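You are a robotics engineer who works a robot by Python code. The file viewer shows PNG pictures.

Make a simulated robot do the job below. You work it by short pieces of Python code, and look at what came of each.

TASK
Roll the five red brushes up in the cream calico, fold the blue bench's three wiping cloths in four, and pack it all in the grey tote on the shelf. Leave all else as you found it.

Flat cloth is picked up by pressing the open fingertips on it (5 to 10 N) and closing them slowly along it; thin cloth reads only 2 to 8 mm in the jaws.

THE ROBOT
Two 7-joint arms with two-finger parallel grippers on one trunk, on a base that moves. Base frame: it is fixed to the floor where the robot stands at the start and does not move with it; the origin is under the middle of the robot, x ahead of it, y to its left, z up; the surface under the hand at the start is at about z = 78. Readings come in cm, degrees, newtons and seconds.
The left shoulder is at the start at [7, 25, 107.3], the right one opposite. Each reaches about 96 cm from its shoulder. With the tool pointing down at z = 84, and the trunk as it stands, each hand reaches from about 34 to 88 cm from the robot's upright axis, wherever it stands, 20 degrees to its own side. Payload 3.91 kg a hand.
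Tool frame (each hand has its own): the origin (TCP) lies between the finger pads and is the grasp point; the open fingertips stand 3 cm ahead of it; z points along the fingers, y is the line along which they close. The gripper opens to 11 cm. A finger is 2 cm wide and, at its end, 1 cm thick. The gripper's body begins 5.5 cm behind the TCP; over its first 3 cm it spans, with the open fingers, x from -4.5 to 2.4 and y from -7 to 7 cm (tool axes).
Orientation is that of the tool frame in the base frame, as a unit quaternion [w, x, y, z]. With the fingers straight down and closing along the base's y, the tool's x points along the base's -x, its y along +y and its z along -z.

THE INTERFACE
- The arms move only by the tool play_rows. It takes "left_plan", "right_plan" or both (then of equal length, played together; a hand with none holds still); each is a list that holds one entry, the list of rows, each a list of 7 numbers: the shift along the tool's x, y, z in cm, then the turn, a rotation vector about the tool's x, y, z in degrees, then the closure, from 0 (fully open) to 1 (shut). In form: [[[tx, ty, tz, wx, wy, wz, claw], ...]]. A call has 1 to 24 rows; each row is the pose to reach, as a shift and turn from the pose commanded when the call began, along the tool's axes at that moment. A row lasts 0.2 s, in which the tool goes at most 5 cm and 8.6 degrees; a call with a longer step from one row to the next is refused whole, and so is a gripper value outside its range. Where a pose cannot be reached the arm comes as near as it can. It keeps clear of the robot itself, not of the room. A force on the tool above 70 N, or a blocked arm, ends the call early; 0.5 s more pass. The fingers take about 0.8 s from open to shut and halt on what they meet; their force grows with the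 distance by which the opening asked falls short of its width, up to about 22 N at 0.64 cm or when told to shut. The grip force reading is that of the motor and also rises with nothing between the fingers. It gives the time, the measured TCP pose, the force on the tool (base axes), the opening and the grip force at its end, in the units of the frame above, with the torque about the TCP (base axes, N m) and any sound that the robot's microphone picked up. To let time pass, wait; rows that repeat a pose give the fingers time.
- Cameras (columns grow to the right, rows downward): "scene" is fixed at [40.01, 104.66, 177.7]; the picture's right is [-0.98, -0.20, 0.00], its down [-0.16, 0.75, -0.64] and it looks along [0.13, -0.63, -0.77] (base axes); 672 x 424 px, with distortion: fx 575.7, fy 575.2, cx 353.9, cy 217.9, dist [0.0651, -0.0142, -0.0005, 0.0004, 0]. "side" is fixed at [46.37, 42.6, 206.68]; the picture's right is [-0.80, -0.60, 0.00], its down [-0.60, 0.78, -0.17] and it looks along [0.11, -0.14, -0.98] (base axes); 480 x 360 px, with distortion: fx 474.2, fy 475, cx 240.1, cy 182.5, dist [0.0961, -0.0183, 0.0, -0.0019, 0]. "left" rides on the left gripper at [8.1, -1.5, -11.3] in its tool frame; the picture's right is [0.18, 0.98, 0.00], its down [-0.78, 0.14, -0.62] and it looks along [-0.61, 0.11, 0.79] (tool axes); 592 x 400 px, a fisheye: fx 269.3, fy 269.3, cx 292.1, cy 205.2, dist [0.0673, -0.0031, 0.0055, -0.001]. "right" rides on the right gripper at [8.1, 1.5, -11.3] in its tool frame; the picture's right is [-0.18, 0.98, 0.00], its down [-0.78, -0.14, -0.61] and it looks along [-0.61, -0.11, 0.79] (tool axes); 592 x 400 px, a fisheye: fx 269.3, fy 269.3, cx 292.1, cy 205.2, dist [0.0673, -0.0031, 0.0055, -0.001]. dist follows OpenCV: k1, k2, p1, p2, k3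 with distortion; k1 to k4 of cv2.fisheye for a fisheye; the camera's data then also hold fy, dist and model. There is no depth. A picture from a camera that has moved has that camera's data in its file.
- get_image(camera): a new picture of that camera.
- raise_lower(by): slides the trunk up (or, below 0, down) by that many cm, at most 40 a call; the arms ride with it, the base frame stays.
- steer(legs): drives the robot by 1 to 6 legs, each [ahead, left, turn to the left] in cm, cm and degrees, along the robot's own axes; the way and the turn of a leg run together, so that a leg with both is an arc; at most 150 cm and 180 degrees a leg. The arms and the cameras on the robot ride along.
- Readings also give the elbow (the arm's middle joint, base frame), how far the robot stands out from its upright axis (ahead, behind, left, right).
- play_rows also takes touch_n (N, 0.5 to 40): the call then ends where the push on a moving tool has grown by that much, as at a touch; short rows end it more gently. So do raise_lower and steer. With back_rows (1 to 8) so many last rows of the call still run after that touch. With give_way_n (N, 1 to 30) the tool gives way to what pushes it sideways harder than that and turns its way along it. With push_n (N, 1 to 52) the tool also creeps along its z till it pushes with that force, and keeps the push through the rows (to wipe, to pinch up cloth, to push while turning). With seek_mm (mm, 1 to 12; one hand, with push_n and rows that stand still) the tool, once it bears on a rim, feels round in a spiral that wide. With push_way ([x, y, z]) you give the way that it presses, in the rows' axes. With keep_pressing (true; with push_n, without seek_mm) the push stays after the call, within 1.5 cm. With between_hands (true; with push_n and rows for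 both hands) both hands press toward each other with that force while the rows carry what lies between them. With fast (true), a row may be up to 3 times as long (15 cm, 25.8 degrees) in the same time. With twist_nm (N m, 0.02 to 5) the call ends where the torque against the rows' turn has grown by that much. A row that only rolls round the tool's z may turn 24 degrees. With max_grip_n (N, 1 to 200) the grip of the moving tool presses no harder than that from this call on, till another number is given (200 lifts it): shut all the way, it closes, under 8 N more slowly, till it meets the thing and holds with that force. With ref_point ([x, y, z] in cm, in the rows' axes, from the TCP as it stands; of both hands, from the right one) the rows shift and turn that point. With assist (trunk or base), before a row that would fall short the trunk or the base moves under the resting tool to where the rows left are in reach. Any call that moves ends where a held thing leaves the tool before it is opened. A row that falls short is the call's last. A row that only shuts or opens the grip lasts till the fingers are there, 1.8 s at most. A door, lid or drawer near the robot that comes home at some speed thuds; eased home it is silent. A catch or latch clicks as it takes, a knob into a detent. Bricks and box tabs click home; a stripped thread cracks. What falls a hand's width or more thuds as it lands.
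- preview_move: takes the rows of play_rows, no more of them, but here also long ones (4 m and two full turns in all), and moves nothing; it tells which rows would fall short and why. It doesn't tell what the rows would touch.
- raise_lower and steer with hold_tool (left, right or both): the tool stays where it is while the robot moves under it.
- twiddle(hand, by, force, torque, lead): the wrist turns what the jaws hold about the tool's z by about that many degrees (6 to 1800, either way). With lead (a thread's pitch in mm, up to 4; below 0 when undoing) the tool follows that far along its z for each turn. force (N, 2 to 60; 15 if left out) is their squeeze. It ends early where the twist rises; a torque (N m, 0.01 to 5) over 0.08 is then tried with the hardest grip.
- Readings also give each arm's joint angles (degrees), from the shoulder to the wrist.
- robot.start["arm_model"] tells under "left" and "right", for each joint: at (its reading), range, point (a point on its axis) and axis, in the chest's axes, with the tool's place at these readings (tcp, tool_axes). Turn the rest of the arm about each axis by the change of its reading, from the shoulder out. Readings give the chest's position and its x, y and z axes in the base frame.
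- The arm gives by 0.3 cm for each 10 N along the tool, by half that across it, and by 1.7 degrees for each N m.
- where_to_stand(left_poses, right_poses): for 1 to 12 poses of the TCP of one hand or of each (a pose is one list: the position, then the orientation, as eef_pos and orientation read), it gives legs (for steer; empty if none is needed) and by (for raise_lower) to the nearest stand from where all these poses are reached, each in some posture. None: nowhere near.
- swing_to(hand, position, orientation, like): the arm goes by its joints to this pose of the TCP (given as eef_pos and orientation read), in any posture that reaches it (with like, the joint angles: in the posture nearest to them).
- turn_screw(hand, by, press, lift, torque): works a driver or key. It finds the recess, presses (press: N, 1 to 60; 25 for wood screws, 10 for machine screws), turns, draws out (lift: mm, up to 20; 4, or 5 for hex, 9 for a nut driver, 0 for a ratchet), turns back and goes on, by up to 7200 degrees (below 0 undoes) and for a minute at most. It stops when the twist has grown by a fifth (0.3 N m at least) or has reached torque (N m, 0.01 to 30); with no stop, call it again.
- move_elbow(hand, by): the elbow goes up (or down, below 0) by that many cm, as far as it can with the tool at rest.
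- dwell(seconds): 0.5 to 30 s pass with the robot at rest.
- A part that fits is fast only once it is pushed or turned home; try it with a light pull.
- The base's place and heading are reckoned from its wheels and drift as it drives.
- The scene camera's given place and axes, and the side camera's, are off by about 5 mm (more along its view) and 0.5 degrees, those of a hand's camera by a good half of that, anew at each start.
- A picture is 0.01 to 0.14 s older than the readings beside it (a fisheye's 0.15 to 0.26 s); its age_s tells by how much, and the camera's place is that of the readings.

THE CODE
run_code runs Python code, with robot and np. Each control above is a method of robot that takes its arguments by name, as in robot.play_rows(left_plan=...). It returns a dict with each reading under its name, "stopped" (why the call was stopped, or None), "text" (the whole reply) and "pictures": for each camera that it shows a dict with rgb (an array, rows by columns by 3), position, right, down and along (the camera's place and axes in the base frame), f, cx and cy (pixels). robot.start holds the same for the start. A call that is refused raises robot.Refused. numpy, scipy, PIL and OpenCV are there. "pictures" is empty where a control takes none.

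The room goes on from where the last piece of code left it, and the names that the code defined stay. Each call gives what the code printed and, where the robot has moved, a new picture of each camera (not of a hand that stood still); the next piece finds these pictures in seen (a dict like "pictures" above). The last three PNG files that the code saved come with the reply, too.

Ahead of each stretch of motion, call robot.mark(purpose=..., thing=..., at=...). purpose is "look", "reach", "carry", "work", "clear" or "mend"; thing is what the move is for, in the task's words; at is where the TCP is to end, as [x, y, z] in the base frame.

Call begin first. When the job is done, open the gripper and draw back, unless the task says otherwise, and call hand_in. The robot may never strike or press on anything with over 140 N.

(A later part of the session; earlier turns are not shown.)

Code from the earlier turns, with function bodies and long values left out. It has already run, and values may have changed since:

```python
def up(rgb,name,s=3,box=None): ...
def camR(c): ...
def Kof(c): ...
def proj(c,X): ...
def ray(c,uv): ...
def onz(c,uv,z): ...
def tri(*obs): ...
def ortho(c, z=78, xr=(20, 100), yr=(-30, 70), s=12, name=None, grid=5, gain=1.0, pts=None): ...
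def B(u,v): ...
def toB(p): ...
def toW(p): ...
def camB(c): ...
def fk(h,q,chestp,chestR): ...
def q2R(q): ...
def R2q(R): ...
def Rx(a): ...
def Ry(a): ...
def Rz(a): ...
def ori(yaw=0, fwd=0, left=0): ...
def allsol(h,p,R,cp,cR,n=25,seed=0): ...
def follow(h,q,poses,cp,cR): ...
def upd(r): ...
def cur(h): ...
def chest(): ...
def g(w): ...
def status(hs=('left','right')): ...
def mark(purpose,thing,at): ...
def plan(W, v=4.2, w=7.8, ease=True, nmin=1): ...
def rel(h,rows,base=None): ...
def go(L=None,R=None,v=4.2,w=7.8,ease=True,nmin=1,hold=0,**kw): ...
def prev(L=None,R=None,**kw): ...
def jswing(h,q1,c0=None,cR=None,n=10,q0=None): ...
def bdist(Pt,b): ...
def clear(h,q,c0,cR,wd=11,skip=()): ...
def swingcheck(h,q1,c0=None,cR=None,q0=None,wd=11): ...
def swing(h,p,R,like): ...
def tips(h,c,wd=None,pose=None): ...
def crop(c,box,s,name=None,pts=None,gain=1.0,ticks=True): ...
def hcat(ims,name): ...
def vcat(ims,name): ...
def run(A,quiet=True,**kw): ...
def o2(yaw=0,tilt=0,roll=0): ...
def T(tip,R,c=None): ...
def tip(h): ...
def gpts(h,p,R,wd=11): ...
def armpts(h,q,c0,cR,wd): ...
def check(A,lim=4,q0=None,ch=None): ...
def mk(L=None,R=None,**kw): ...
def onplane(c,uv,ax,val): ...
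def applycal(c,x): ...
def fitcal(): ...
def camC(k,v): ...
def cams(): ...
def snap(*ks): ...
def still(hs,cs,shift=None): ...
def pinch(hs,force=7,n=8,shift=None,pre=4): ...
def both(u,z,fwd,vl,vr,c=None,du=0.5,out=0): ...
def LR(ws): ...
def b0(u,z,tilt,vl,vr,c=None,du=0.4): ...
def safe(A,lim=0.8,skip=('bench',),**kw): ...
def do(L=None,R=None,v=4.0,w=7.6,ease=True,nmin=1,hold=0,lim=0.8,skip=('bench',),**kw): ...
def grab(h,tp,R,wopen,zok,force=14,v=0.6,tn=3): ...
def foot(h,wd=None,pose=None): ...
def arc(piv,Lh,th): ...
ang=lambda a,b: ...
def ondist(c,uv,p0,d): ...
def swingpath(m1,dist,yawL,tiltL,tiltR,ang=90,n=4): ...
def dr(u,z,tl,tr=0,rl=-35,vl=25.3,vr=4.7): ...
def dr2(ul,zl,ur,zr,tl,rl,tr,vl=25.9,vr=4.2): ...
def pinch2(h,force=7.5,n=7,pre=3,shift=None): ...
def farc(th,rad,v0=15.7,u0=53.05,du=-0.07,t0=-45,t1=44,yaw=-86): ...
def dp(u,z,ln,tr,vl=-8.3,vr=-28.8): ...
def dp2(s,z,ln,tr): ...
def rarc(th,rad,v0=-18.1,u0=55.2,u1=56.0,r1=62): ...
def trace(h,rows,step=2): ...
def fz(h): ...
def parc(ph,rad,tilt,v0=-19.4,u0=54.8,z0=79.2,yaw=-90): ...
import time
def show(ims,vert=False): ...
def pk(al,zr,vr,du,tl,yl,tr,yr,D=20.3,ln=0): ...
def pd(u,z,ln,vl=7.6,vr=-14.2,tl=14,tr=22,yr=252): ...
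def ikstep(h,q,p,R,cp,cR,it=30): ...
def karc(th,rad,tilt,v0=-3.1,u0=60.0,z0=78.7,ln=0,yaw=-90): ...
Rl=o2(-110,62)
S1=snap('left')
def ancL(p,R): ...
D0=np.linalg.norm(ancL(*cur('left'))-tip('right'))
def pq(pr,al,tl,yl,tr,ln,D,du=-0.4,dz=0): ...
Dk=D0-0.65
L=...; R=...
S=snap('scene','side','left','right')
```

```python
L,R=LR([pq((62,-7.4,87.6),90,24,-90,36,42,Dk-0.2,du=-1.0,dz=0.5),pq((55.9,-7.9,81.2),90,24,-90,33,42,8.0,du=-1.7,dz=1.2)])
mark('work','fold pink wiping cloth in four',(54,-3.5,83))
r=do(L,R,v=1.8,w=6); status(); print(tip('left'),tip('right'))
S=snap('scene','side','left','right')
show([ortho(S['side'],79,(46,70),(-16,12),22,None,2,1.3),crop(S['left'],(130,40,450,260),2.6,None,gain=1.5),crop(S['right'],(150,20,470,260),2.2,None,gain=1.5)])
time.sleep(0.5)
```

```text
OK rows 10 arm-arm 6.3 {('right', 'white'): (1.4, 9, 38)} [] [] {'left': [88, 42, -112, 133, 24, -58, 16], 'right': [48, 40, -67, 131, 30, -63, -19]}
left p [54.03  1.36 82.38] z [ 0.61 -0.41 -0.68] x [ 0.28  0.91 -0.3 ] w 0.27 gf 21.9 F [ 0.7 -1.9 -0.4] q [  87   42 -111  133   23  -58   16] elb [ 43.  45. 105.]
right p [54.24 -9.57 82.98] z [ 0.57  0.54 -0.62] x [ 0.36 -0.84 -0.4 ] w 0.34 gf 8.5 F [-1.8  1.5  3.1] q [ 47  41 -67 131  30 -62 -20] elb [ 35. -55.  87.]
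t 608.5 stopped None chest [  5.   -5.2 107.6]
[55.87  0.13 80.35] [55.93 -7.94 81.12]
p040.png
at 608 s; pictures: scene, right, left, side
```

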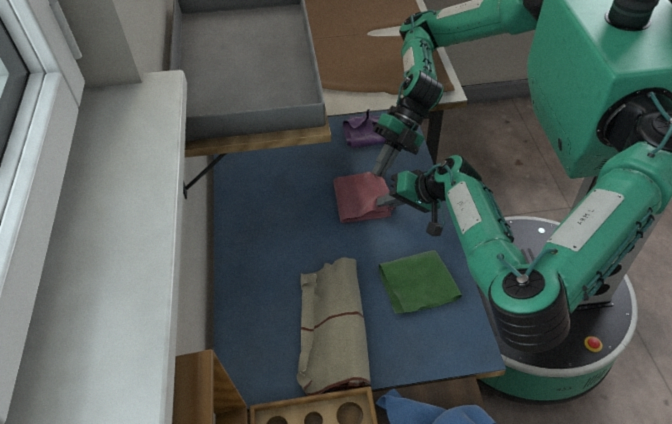

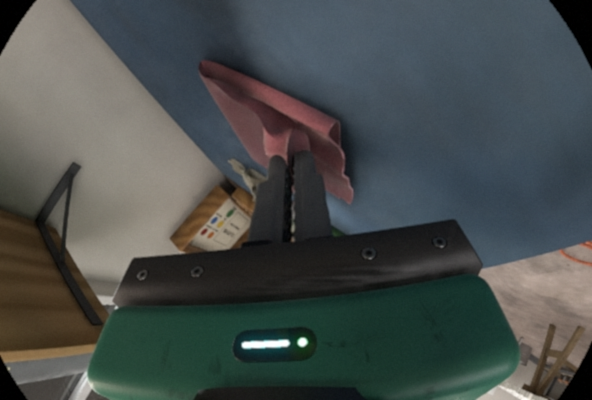

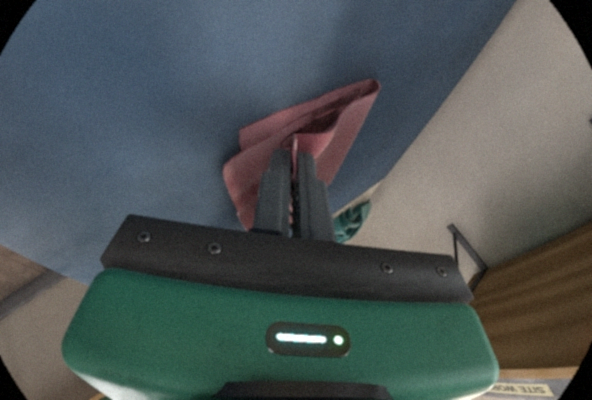

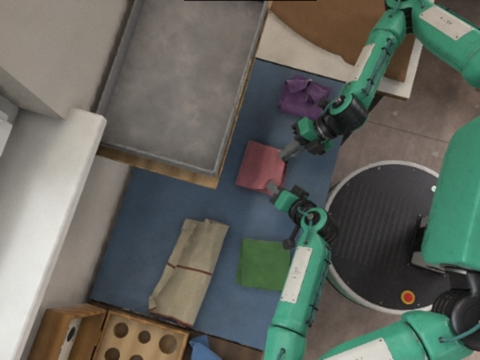

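View /workdir/runs/start0/p040.png

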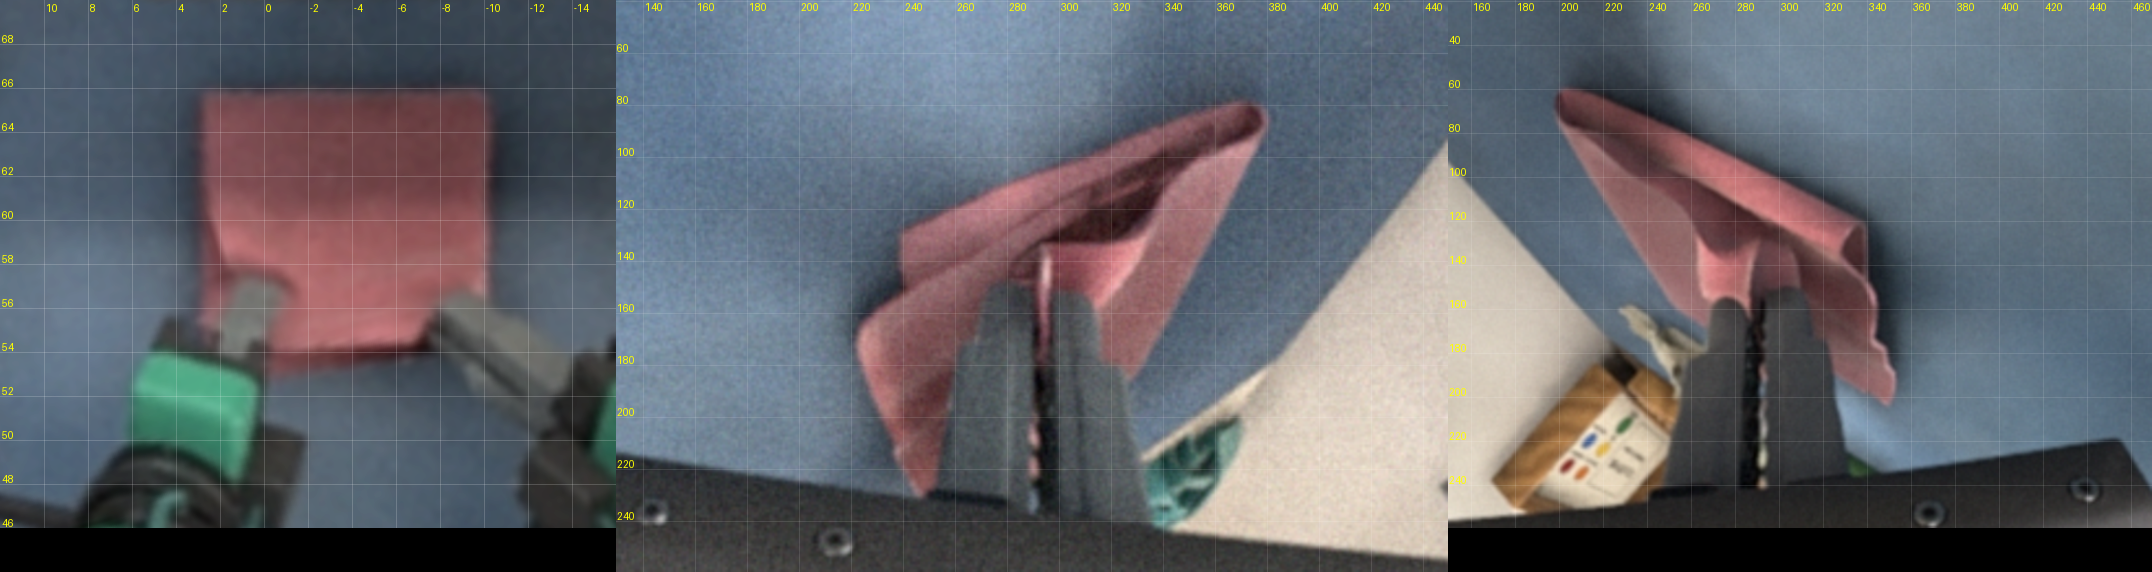

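```python
pl,Rl=cur('left'); pr,Rr=cur('right')
mark('clear','pink wiping cloth',(50,-3,88))
L=[(pl,Rl,g(1.9)),(pl-3.5*Rl[:,2],Rl,g(2.2)),T((53,7,88),Ry(-28)@o2(-90,24),g(3))]
R=[(pr,Rr,g(1.9)),(pr-3.5*Rr[:,2],Rr,g(2.2)),T((53,-9,88),Ry(-24)@o2(90,30),g(3))]
r=do(L,R,v=[2,2,3.5]); status()
S=snap('scene','side','left','right')
show([ortho(S['side'],79,(42,84),(-36,48),16,None,2,1.3)])
show([ortho(S['scene'],80,(56,84),(8,48),26,None,2,1.4),crop(S['scene'],(285,245,385,405),4.6,None,gain=1.4)])
time.sleep(0.5)
```

```text
OK rows 6 arm-arm 6.4 {('right', 'white'): (1.2, 0, 38)} [] [] {'left': [107, 55, -113, 137, 63, -50, -3], 'right': [59, 38, -60, 132, 60, -79, -14]}
left p [51.79  8.22 90.49] z [ 0.43 -0.41 -0.8 ] x [ 0.19  0.91 -0.36] w 2.88 gf 0.1 F [ 0.1 -0.   0.3] q [ 106   55 -111  138   63  -51   -3] elb [ 36.  51. 114.]
right p [ 52.01 -10.54  90.47] z [ 0.35  0.49 -0.79] x [ 0.2  -0.87 -0.45] w 2.83 gf 0.0 F [-0.6 -1.1  1.9] q [ 60  39 -61 132  60 -79 -14] elb [ 40. -54.  92.]
t 610.4 stopped None chest [  5.   -5.2 107.5]
p041.png
p042.png
at 610 s; pictures: scene, right, left, side, p041.png, p042.png
```

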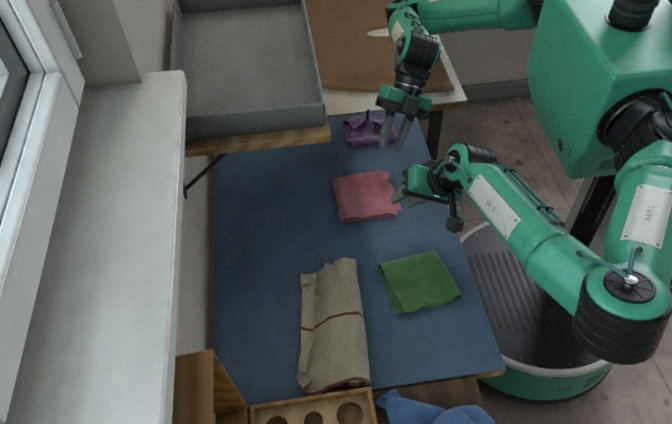

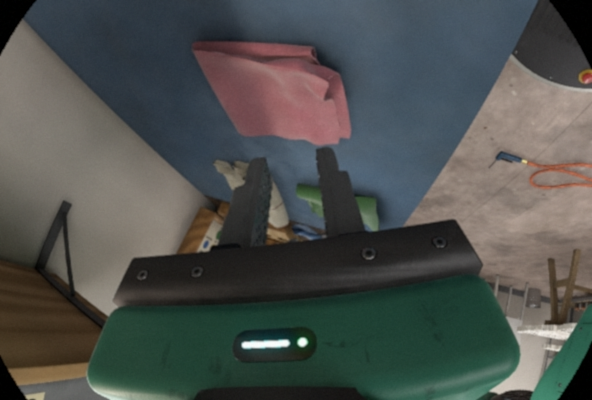

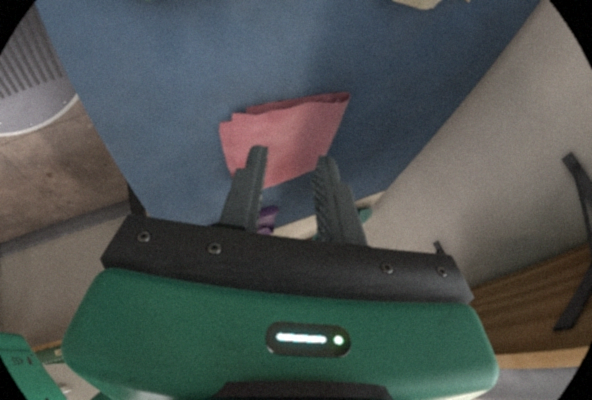

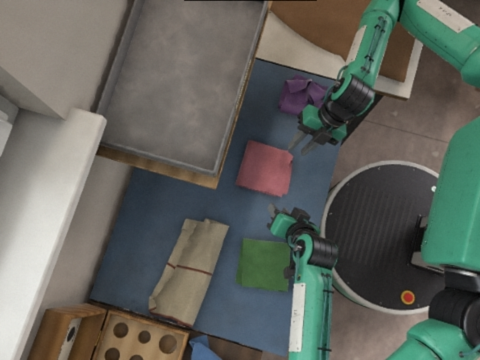

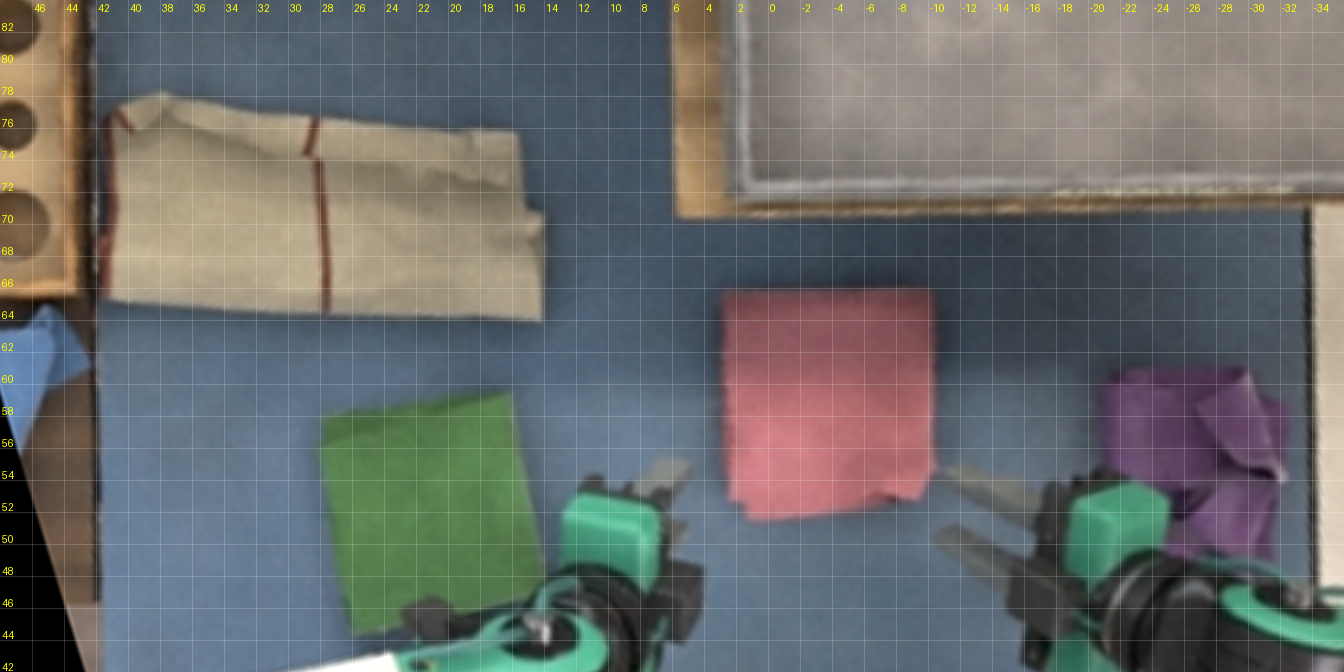

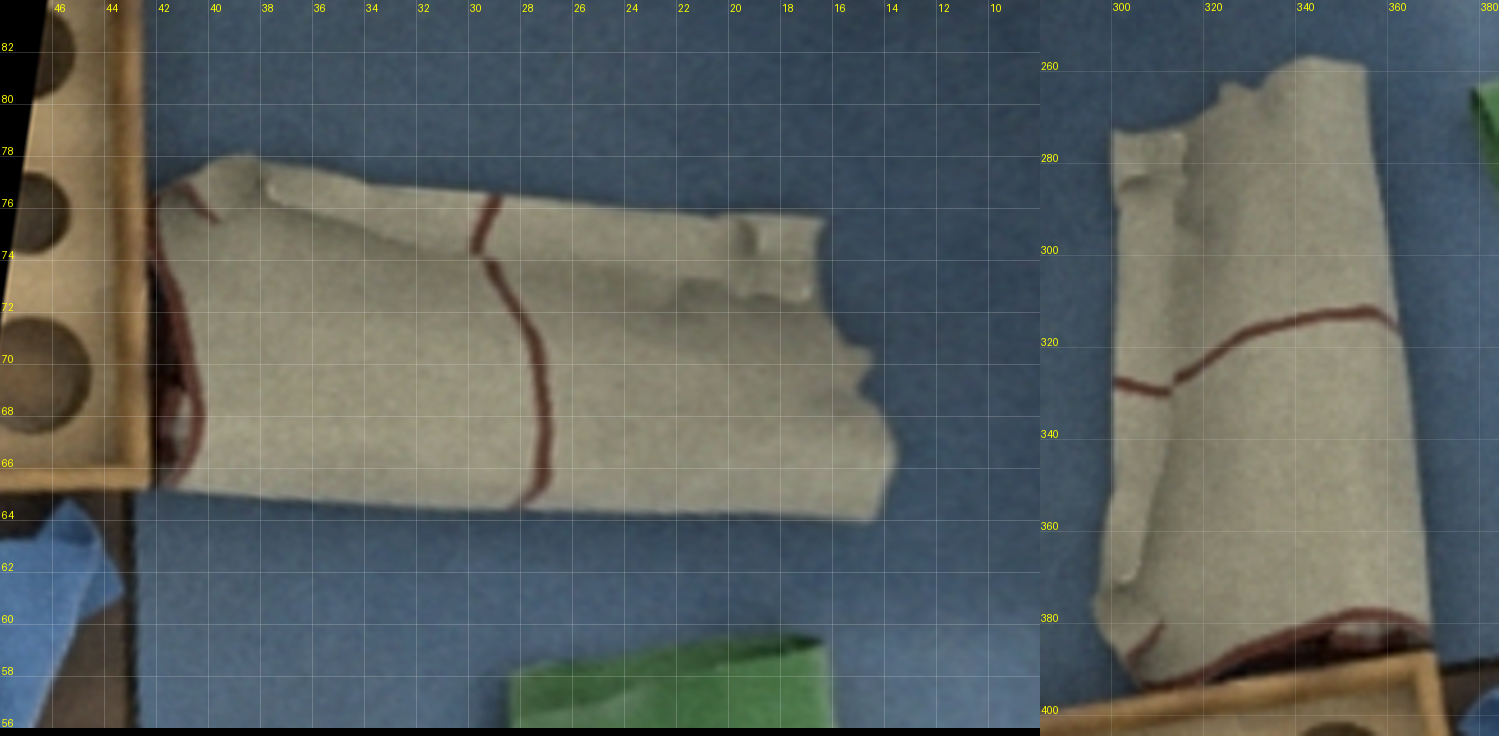

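```python
mark('reach','calico roll, both ends',(67,26,87))
L=[T((60,24,90),Ry(-14)@o2(-90,22),g(6)),T((68.2,40.2,86),o2(-90,24),g(9))]
R=[T((60,1,86),Ry(-20)@o2(90,28),g(6)),T((67.5,10.5,82.5),Ry(-10)@o2(90,28),g(9))]
r=do(L,R,v=3.5,lim=1.2); status()
S=snap('scene','side','left','right')
show([crop(S['left'],(170,40,430,250),3.8,None,gain=1.5),crop(S['right'],(160,60,420,250),3.8,None,gain=1.7)])
time.sleep(0.5)
```

```text
OK rows 12 arm-arm 15.0 {('right', 'shelf'): (2.6, 11, 30)} [] [] {'left': [104, 62, -113, 74, 123, -77, -84], 'right': [67, 5, -67, 81, 65, -76, -25]}
left p [68.16 41.58 88.77] z [ 0.   -0.41 -0.91] x [-0.    0.91 -0.41] w 9.07 gf 0.0 F [ 0.3 -0.4  0.2] q [ 103   63 -111   76  122  -78  -82] elb [ 31.  54. 111.]
right p [67.04  9.16 85.07] z [ 0.16  0.47 -0.87] x [ 0.08 -0.88 -0.47] w 9.03 gf 0.1 F [-0.7 -1.1  1.6] q [ 66   6 -66  83  65 -76 -24] elb [ 49. -32.  92.]
t 613.6 stopped None chest [  5.1  -5.  107.5]
p043.png
at 614 s; pictures: scene, right, left, side, p043.png
```

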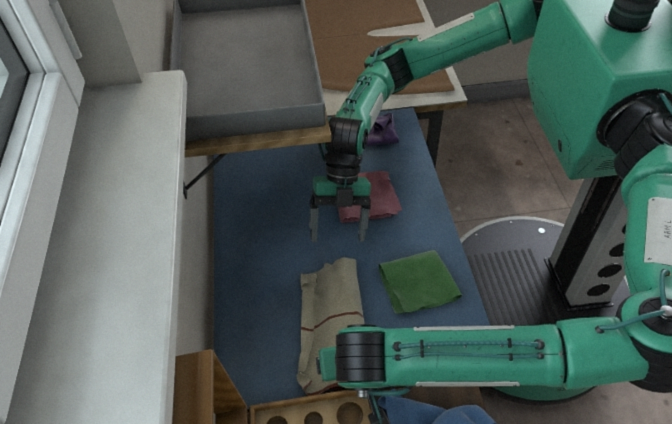

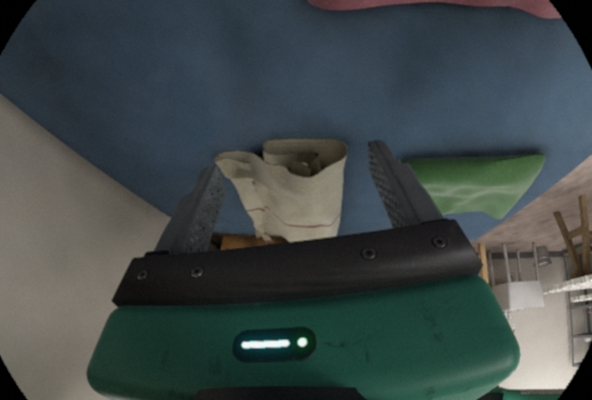

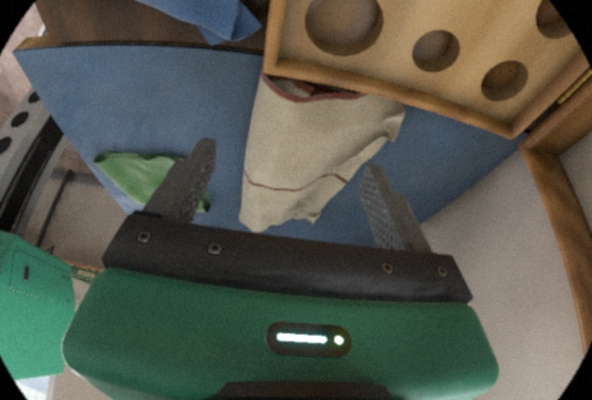

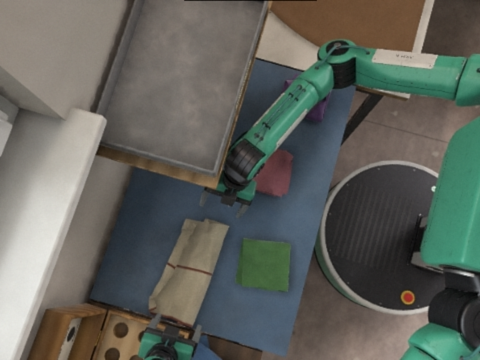

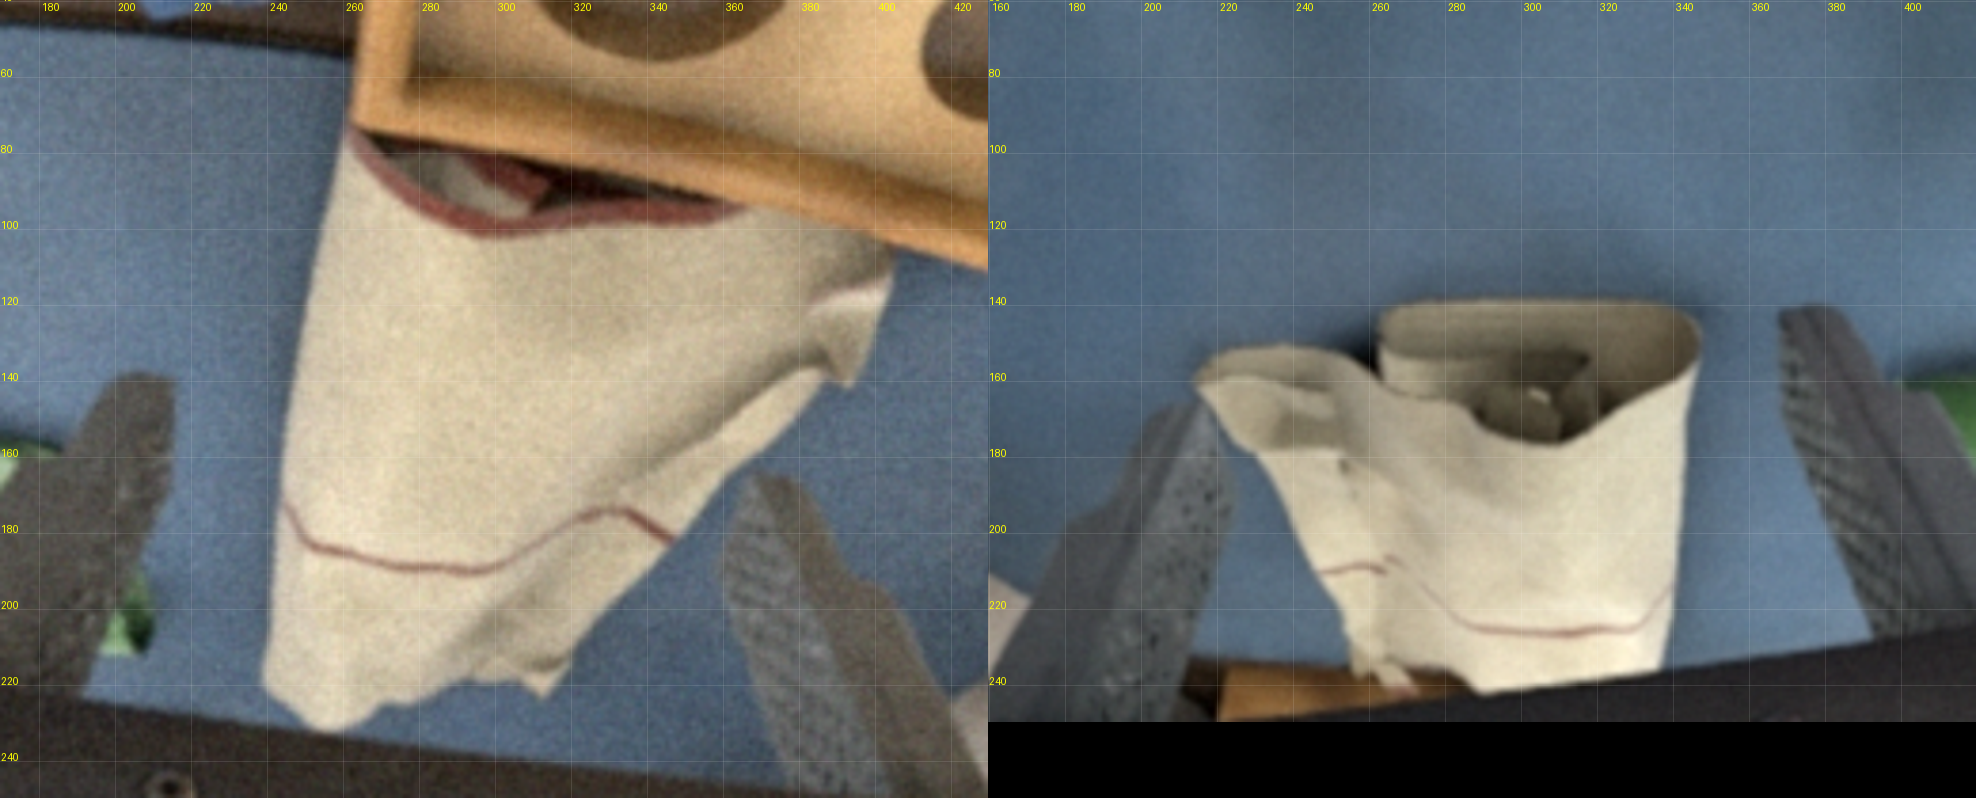

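```python
show([crop(S['right'],(205,125,355,205),9,None,gain=2.2),crop(S['left'],(250,60,380,120),5,None,gain=2.2)])
for n,uv,z in [('R bottom near',(340,140),78.7),('R bottom far',(268,140),78.7),('R near side',(347,150),79.5),('R far side',(262,148),79.5),('R tail',(238,151),78.7),('R tailend',(214,160),79.2)]:
    print(n,np.round(onz(S['right'],uv,z),1))
print('R top',tri((S['right'],(310,177)),(S['scene'],(344,257)),(S['left'],(256,232))))
print('L top',tri((S['left'],(298,98)),(S['scene'],(352,377.5))))
print('L near',np.round(onz(S['left'],(261,74),79.5),1))
print('box rim',[np.round(onz(S['left'],uv,81.2),1) for uv in [(263,72),(310,82),(365,94),(420,109)]])
a=ortho(S['side'],116.2,(62,98),(-36,14),14,None,2,1.3); b=ortho(S['scene'],116.2,(62,98),(-36,14),14,None,2,1.3)
show([a,b])
time.sleep(0.5)
```

```text
p044.png
R bottom near [64.6 12.9 78.7]
R bottom far [70.  12.7 78.7]
R near side [64.1 13.1 79.5]
R far side [70.4 12.6 79.5]
R tail [73.  14.1 78.7]
R tailend [75.3 14.5 79.2]
R top (array([66.5 , 14.5 , 80.68]), [0.47, 0.39, 0.51])
L top (array([68.13, 39.47, 78.36]), [0.01, 0.01])
L near [65.1 42.  79.5]
box rim [array([65.4, 43.4, 81.2]), array([68.4, 43.3, 81.2]), array([72.1, 43.3, 81.2]), array([76.3, 43.3, 81.2])]
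p045.png
at 614 s; pictures: p044.png, p045.png
```

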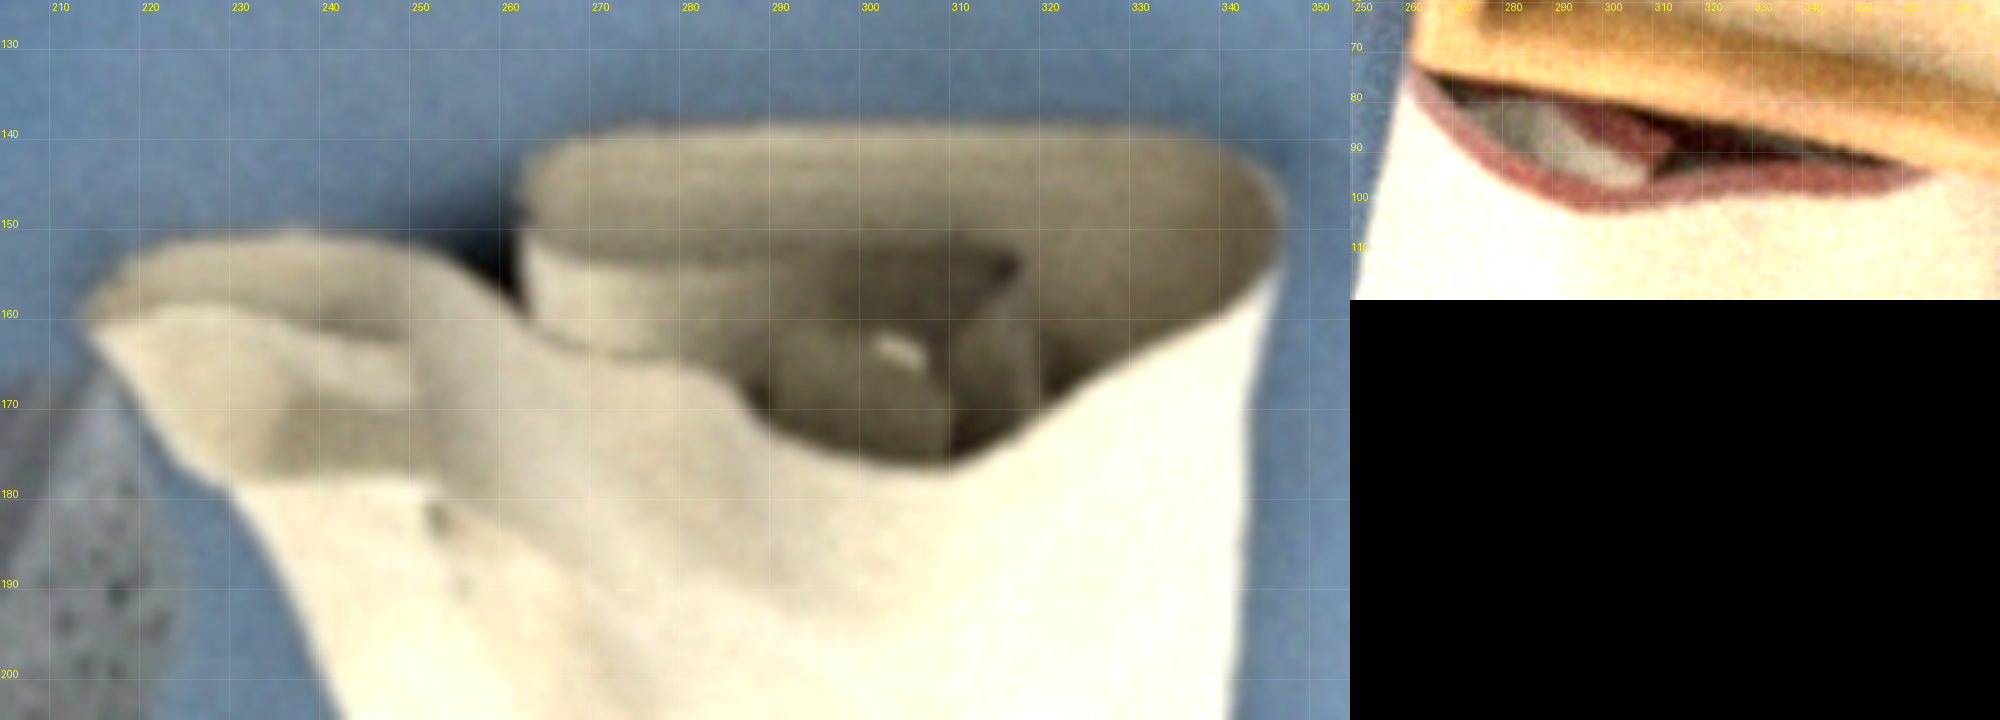

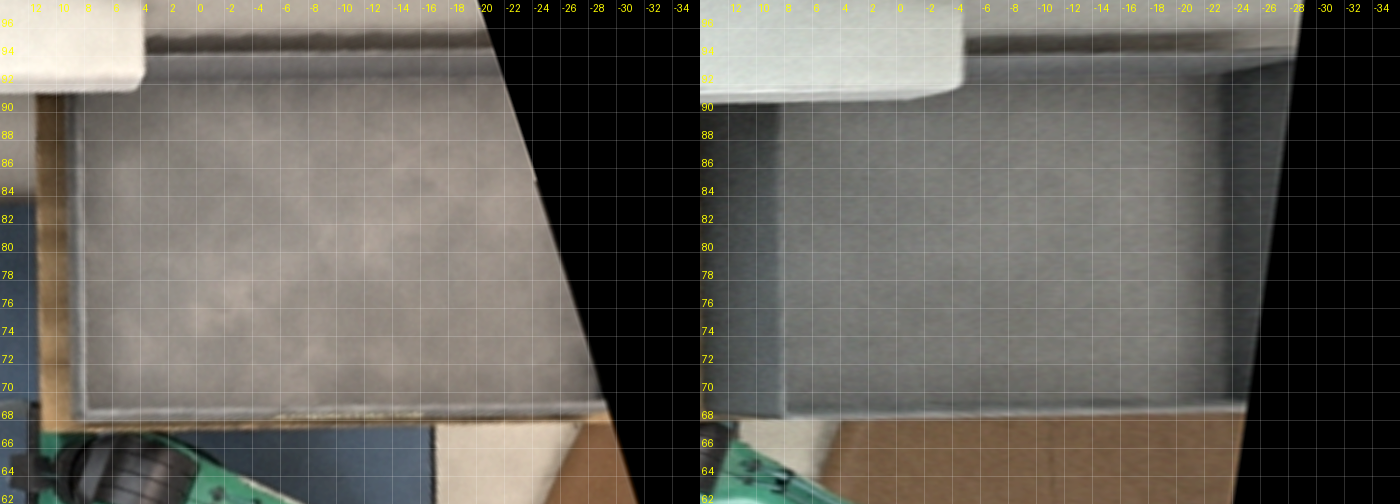

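```python
L=[T((68.5,40.6,82.5),o2(-90,8),g(8.8)),T((68.6,40.7,78.9),o2(-90,0),g(8.8))]
R=[T((67.4,13.4,80.6),Ry(-3)@o2(90,12),g(8.2)),T((67.3,14.6,79.2),o2(90,0),g(8.2))]
r=do(L,R,v=2.2,lim=0.8); status()
S1=snap('left','right','scene')
mark('work','grip both ends of the calico roll',(68,27.6,81.3))
r=pinch(['left','right'],3.0,5,{'left':[0,-0.5,0],'right':[0,0.5,0]},pre=3); status(); print(tip('left'),tip('right'))
S=snap('scene','side','left','right')
show([crop(S1['left'],(170,60,430,250),3.6,None,gain=1.5),crop(S1['right'],(160,60,420,250),3.6,None,gain=1.7)])
show([crop(S['left'],(170,60,430,250),2.8,None,gain=1.5),crop(S['right'],(160,60,420,250),2.8,None,gain=1.7),crop(S['side'],(130,200,250,345),4,None,gain=1.3)])
time.sleep(0.5)
```

```text
OK rows 5 arm-arm 14.9 {('left', 'brown'): (1.3, 4, 20), ('right', 'shelf'): (1.8, 2, 30)} [] [] {'left': [103, 57, -119, 82, 100, -73, -68], 'right': [77, -16, -76, 49, 69, -94, -27]}
left p [68.51 40.7  81.96] z [ 0.    0.01 -1.  ] x [0.   1.   0.01] w 8.78 gf 0.0 F [ 0.1 -0.1  0.4] q [ 105   57 -122   83  100  -72  -67] elb [ 35.  52. 113.]
right p [67.22 14.67 82.3 ] z [-0. -0. -1.] x [ 0. -1.  0.] w 8.23 gf 0.0 F [-0.  -0.6  0. ] q [ 76 -16 -75  51  68 -95 -27] elb [ 49. -18.  99.]
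t 615.7 stopped None chest [  5.1  -5.  107.5]
left p [68.59 40.16 81.01] z [-0.  0. -1.] x [0. 1. 0.] w 0.71 gf 16.9 F [ 0.5 -0.8  4. ] q [ 104   56 -122   83  100  -71  -67] elb [ 35.  52. 112.]
right p [67.26 15.15 81.27] z [-0. -0. -1.] x [ 0. -1.  0.] w 0.8 gf 6.1 F [0.4 0.1 3.2] q [ 75 -17 -75  49  67 -94 -28] elb [ 48. -17.  98.]
t 628.5 stopped None chest [  5.1  -5.  107.5]
[68.58 40.18 78.01] [67.24 15.15 78.27]
p046.png
p047.png
at 629 s; pictures: scene, right, left, side, p046.png, p047.png
```

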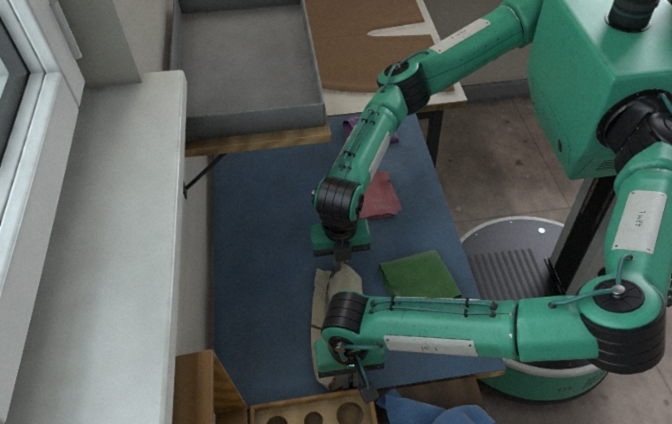

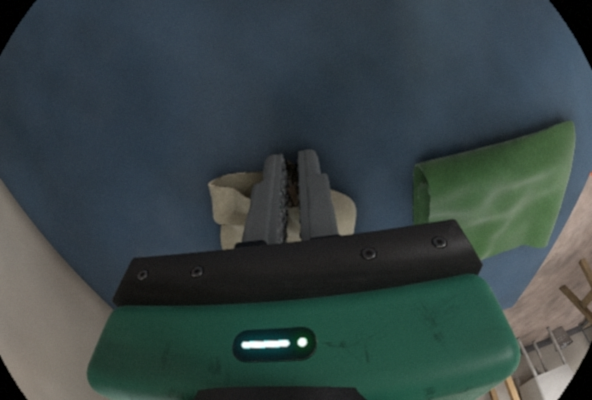

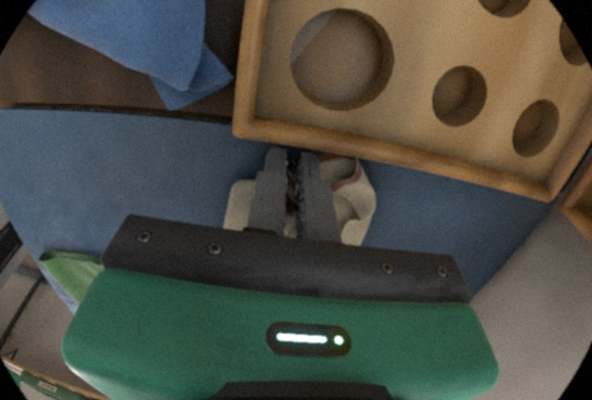

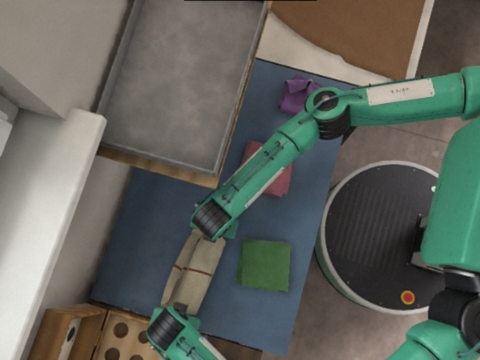

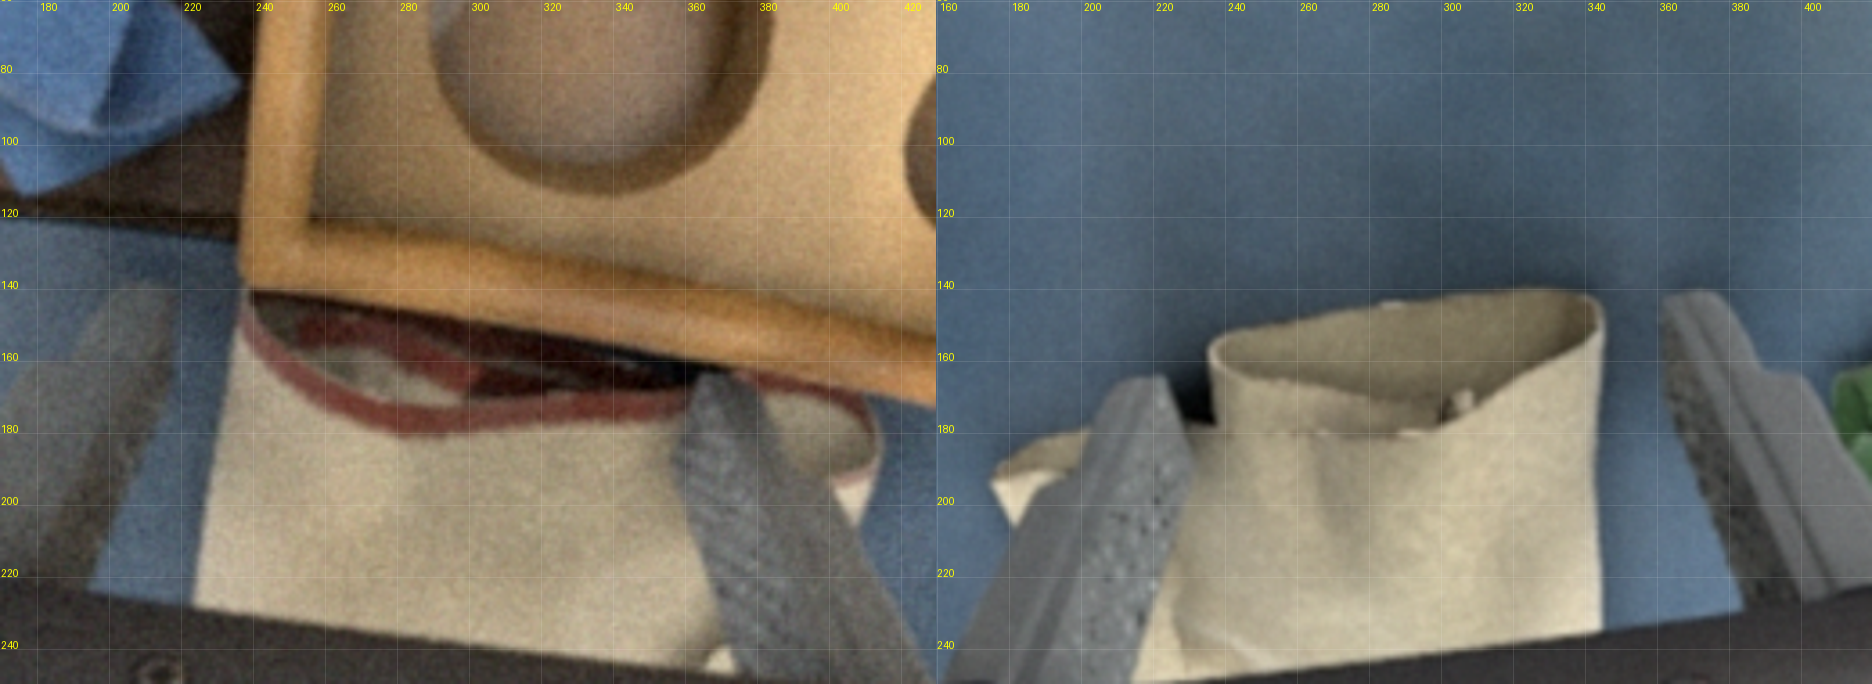

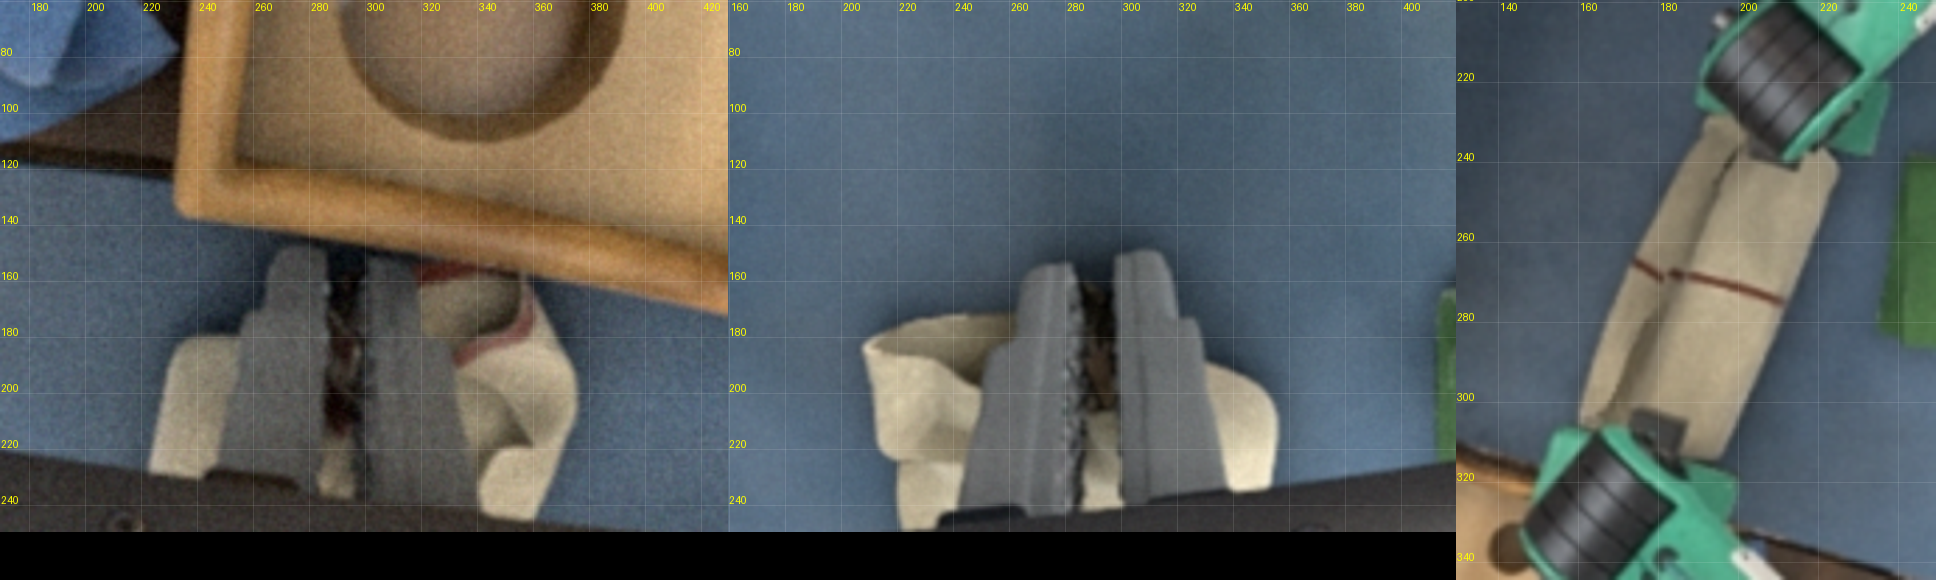

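```python
mark('carry','calico roll with the brushes',(67,27.4,85.5))
L=[T((68.0,39.5,82.3),Ry(-12)@o2(-90,6),1.0)]
R=[T((67.0,15.2,82.5),Ry(-12)@o2(90,6),1.0)]
r=do(L,R,v=1.0,hold=2,lim=0.8); status()
S=snap('scene','side','left','right')
show([crop(S['left'],(170,60,430,250),3.6,None,gain=1.5),crop(S['right'],(160,60,420,250),3.6,None,gain=1.7)])
show([crop(S['scene'],(290,230,400,400),5,None,gain=1.5),crop(S['side'],(130,200,250,345),5.5,None,gain=1.3)])
time.sleep(0.5)
```

```text
OK rows 8 arm-arm 14.2 {('left', 'brown'): (1.9, 0, 20), ('right', 'shelf'): (1.8, 5, 30)} [] [] {'left': [107, 65, -119, 92, 97, -63, -66], 'right': [76, -10, -76, 66, 61, -90, -19]}
left p [67.34 39.79 85.12] z [ 0.21 -0.1  -0.97] x [ 0.02  0.99 -0.1 ] w 0.65 gf 15.3 F [ 0.  -0.2 -0.8] q [ 107   66 -118   94   96  -64  -65] elb [ 29.  55. 112.]
right p [66.36 14.84 85.37] z [ 0.21  0.1  -0.97] x [ 0.02 -0.99 -0.1 ] w 0.78 gf 5.7 F [-0.4 -0.6  0.7] q [ 76 -10 -75  68  60 -90 -18] elb [ 50. -22.  98.]
t 630.2 stopped None chest [  5.1  -5.  107.5]
p048.png
p049.png
at 630 s; pictures: scene, right, left, side, p048.png, p049.png
```

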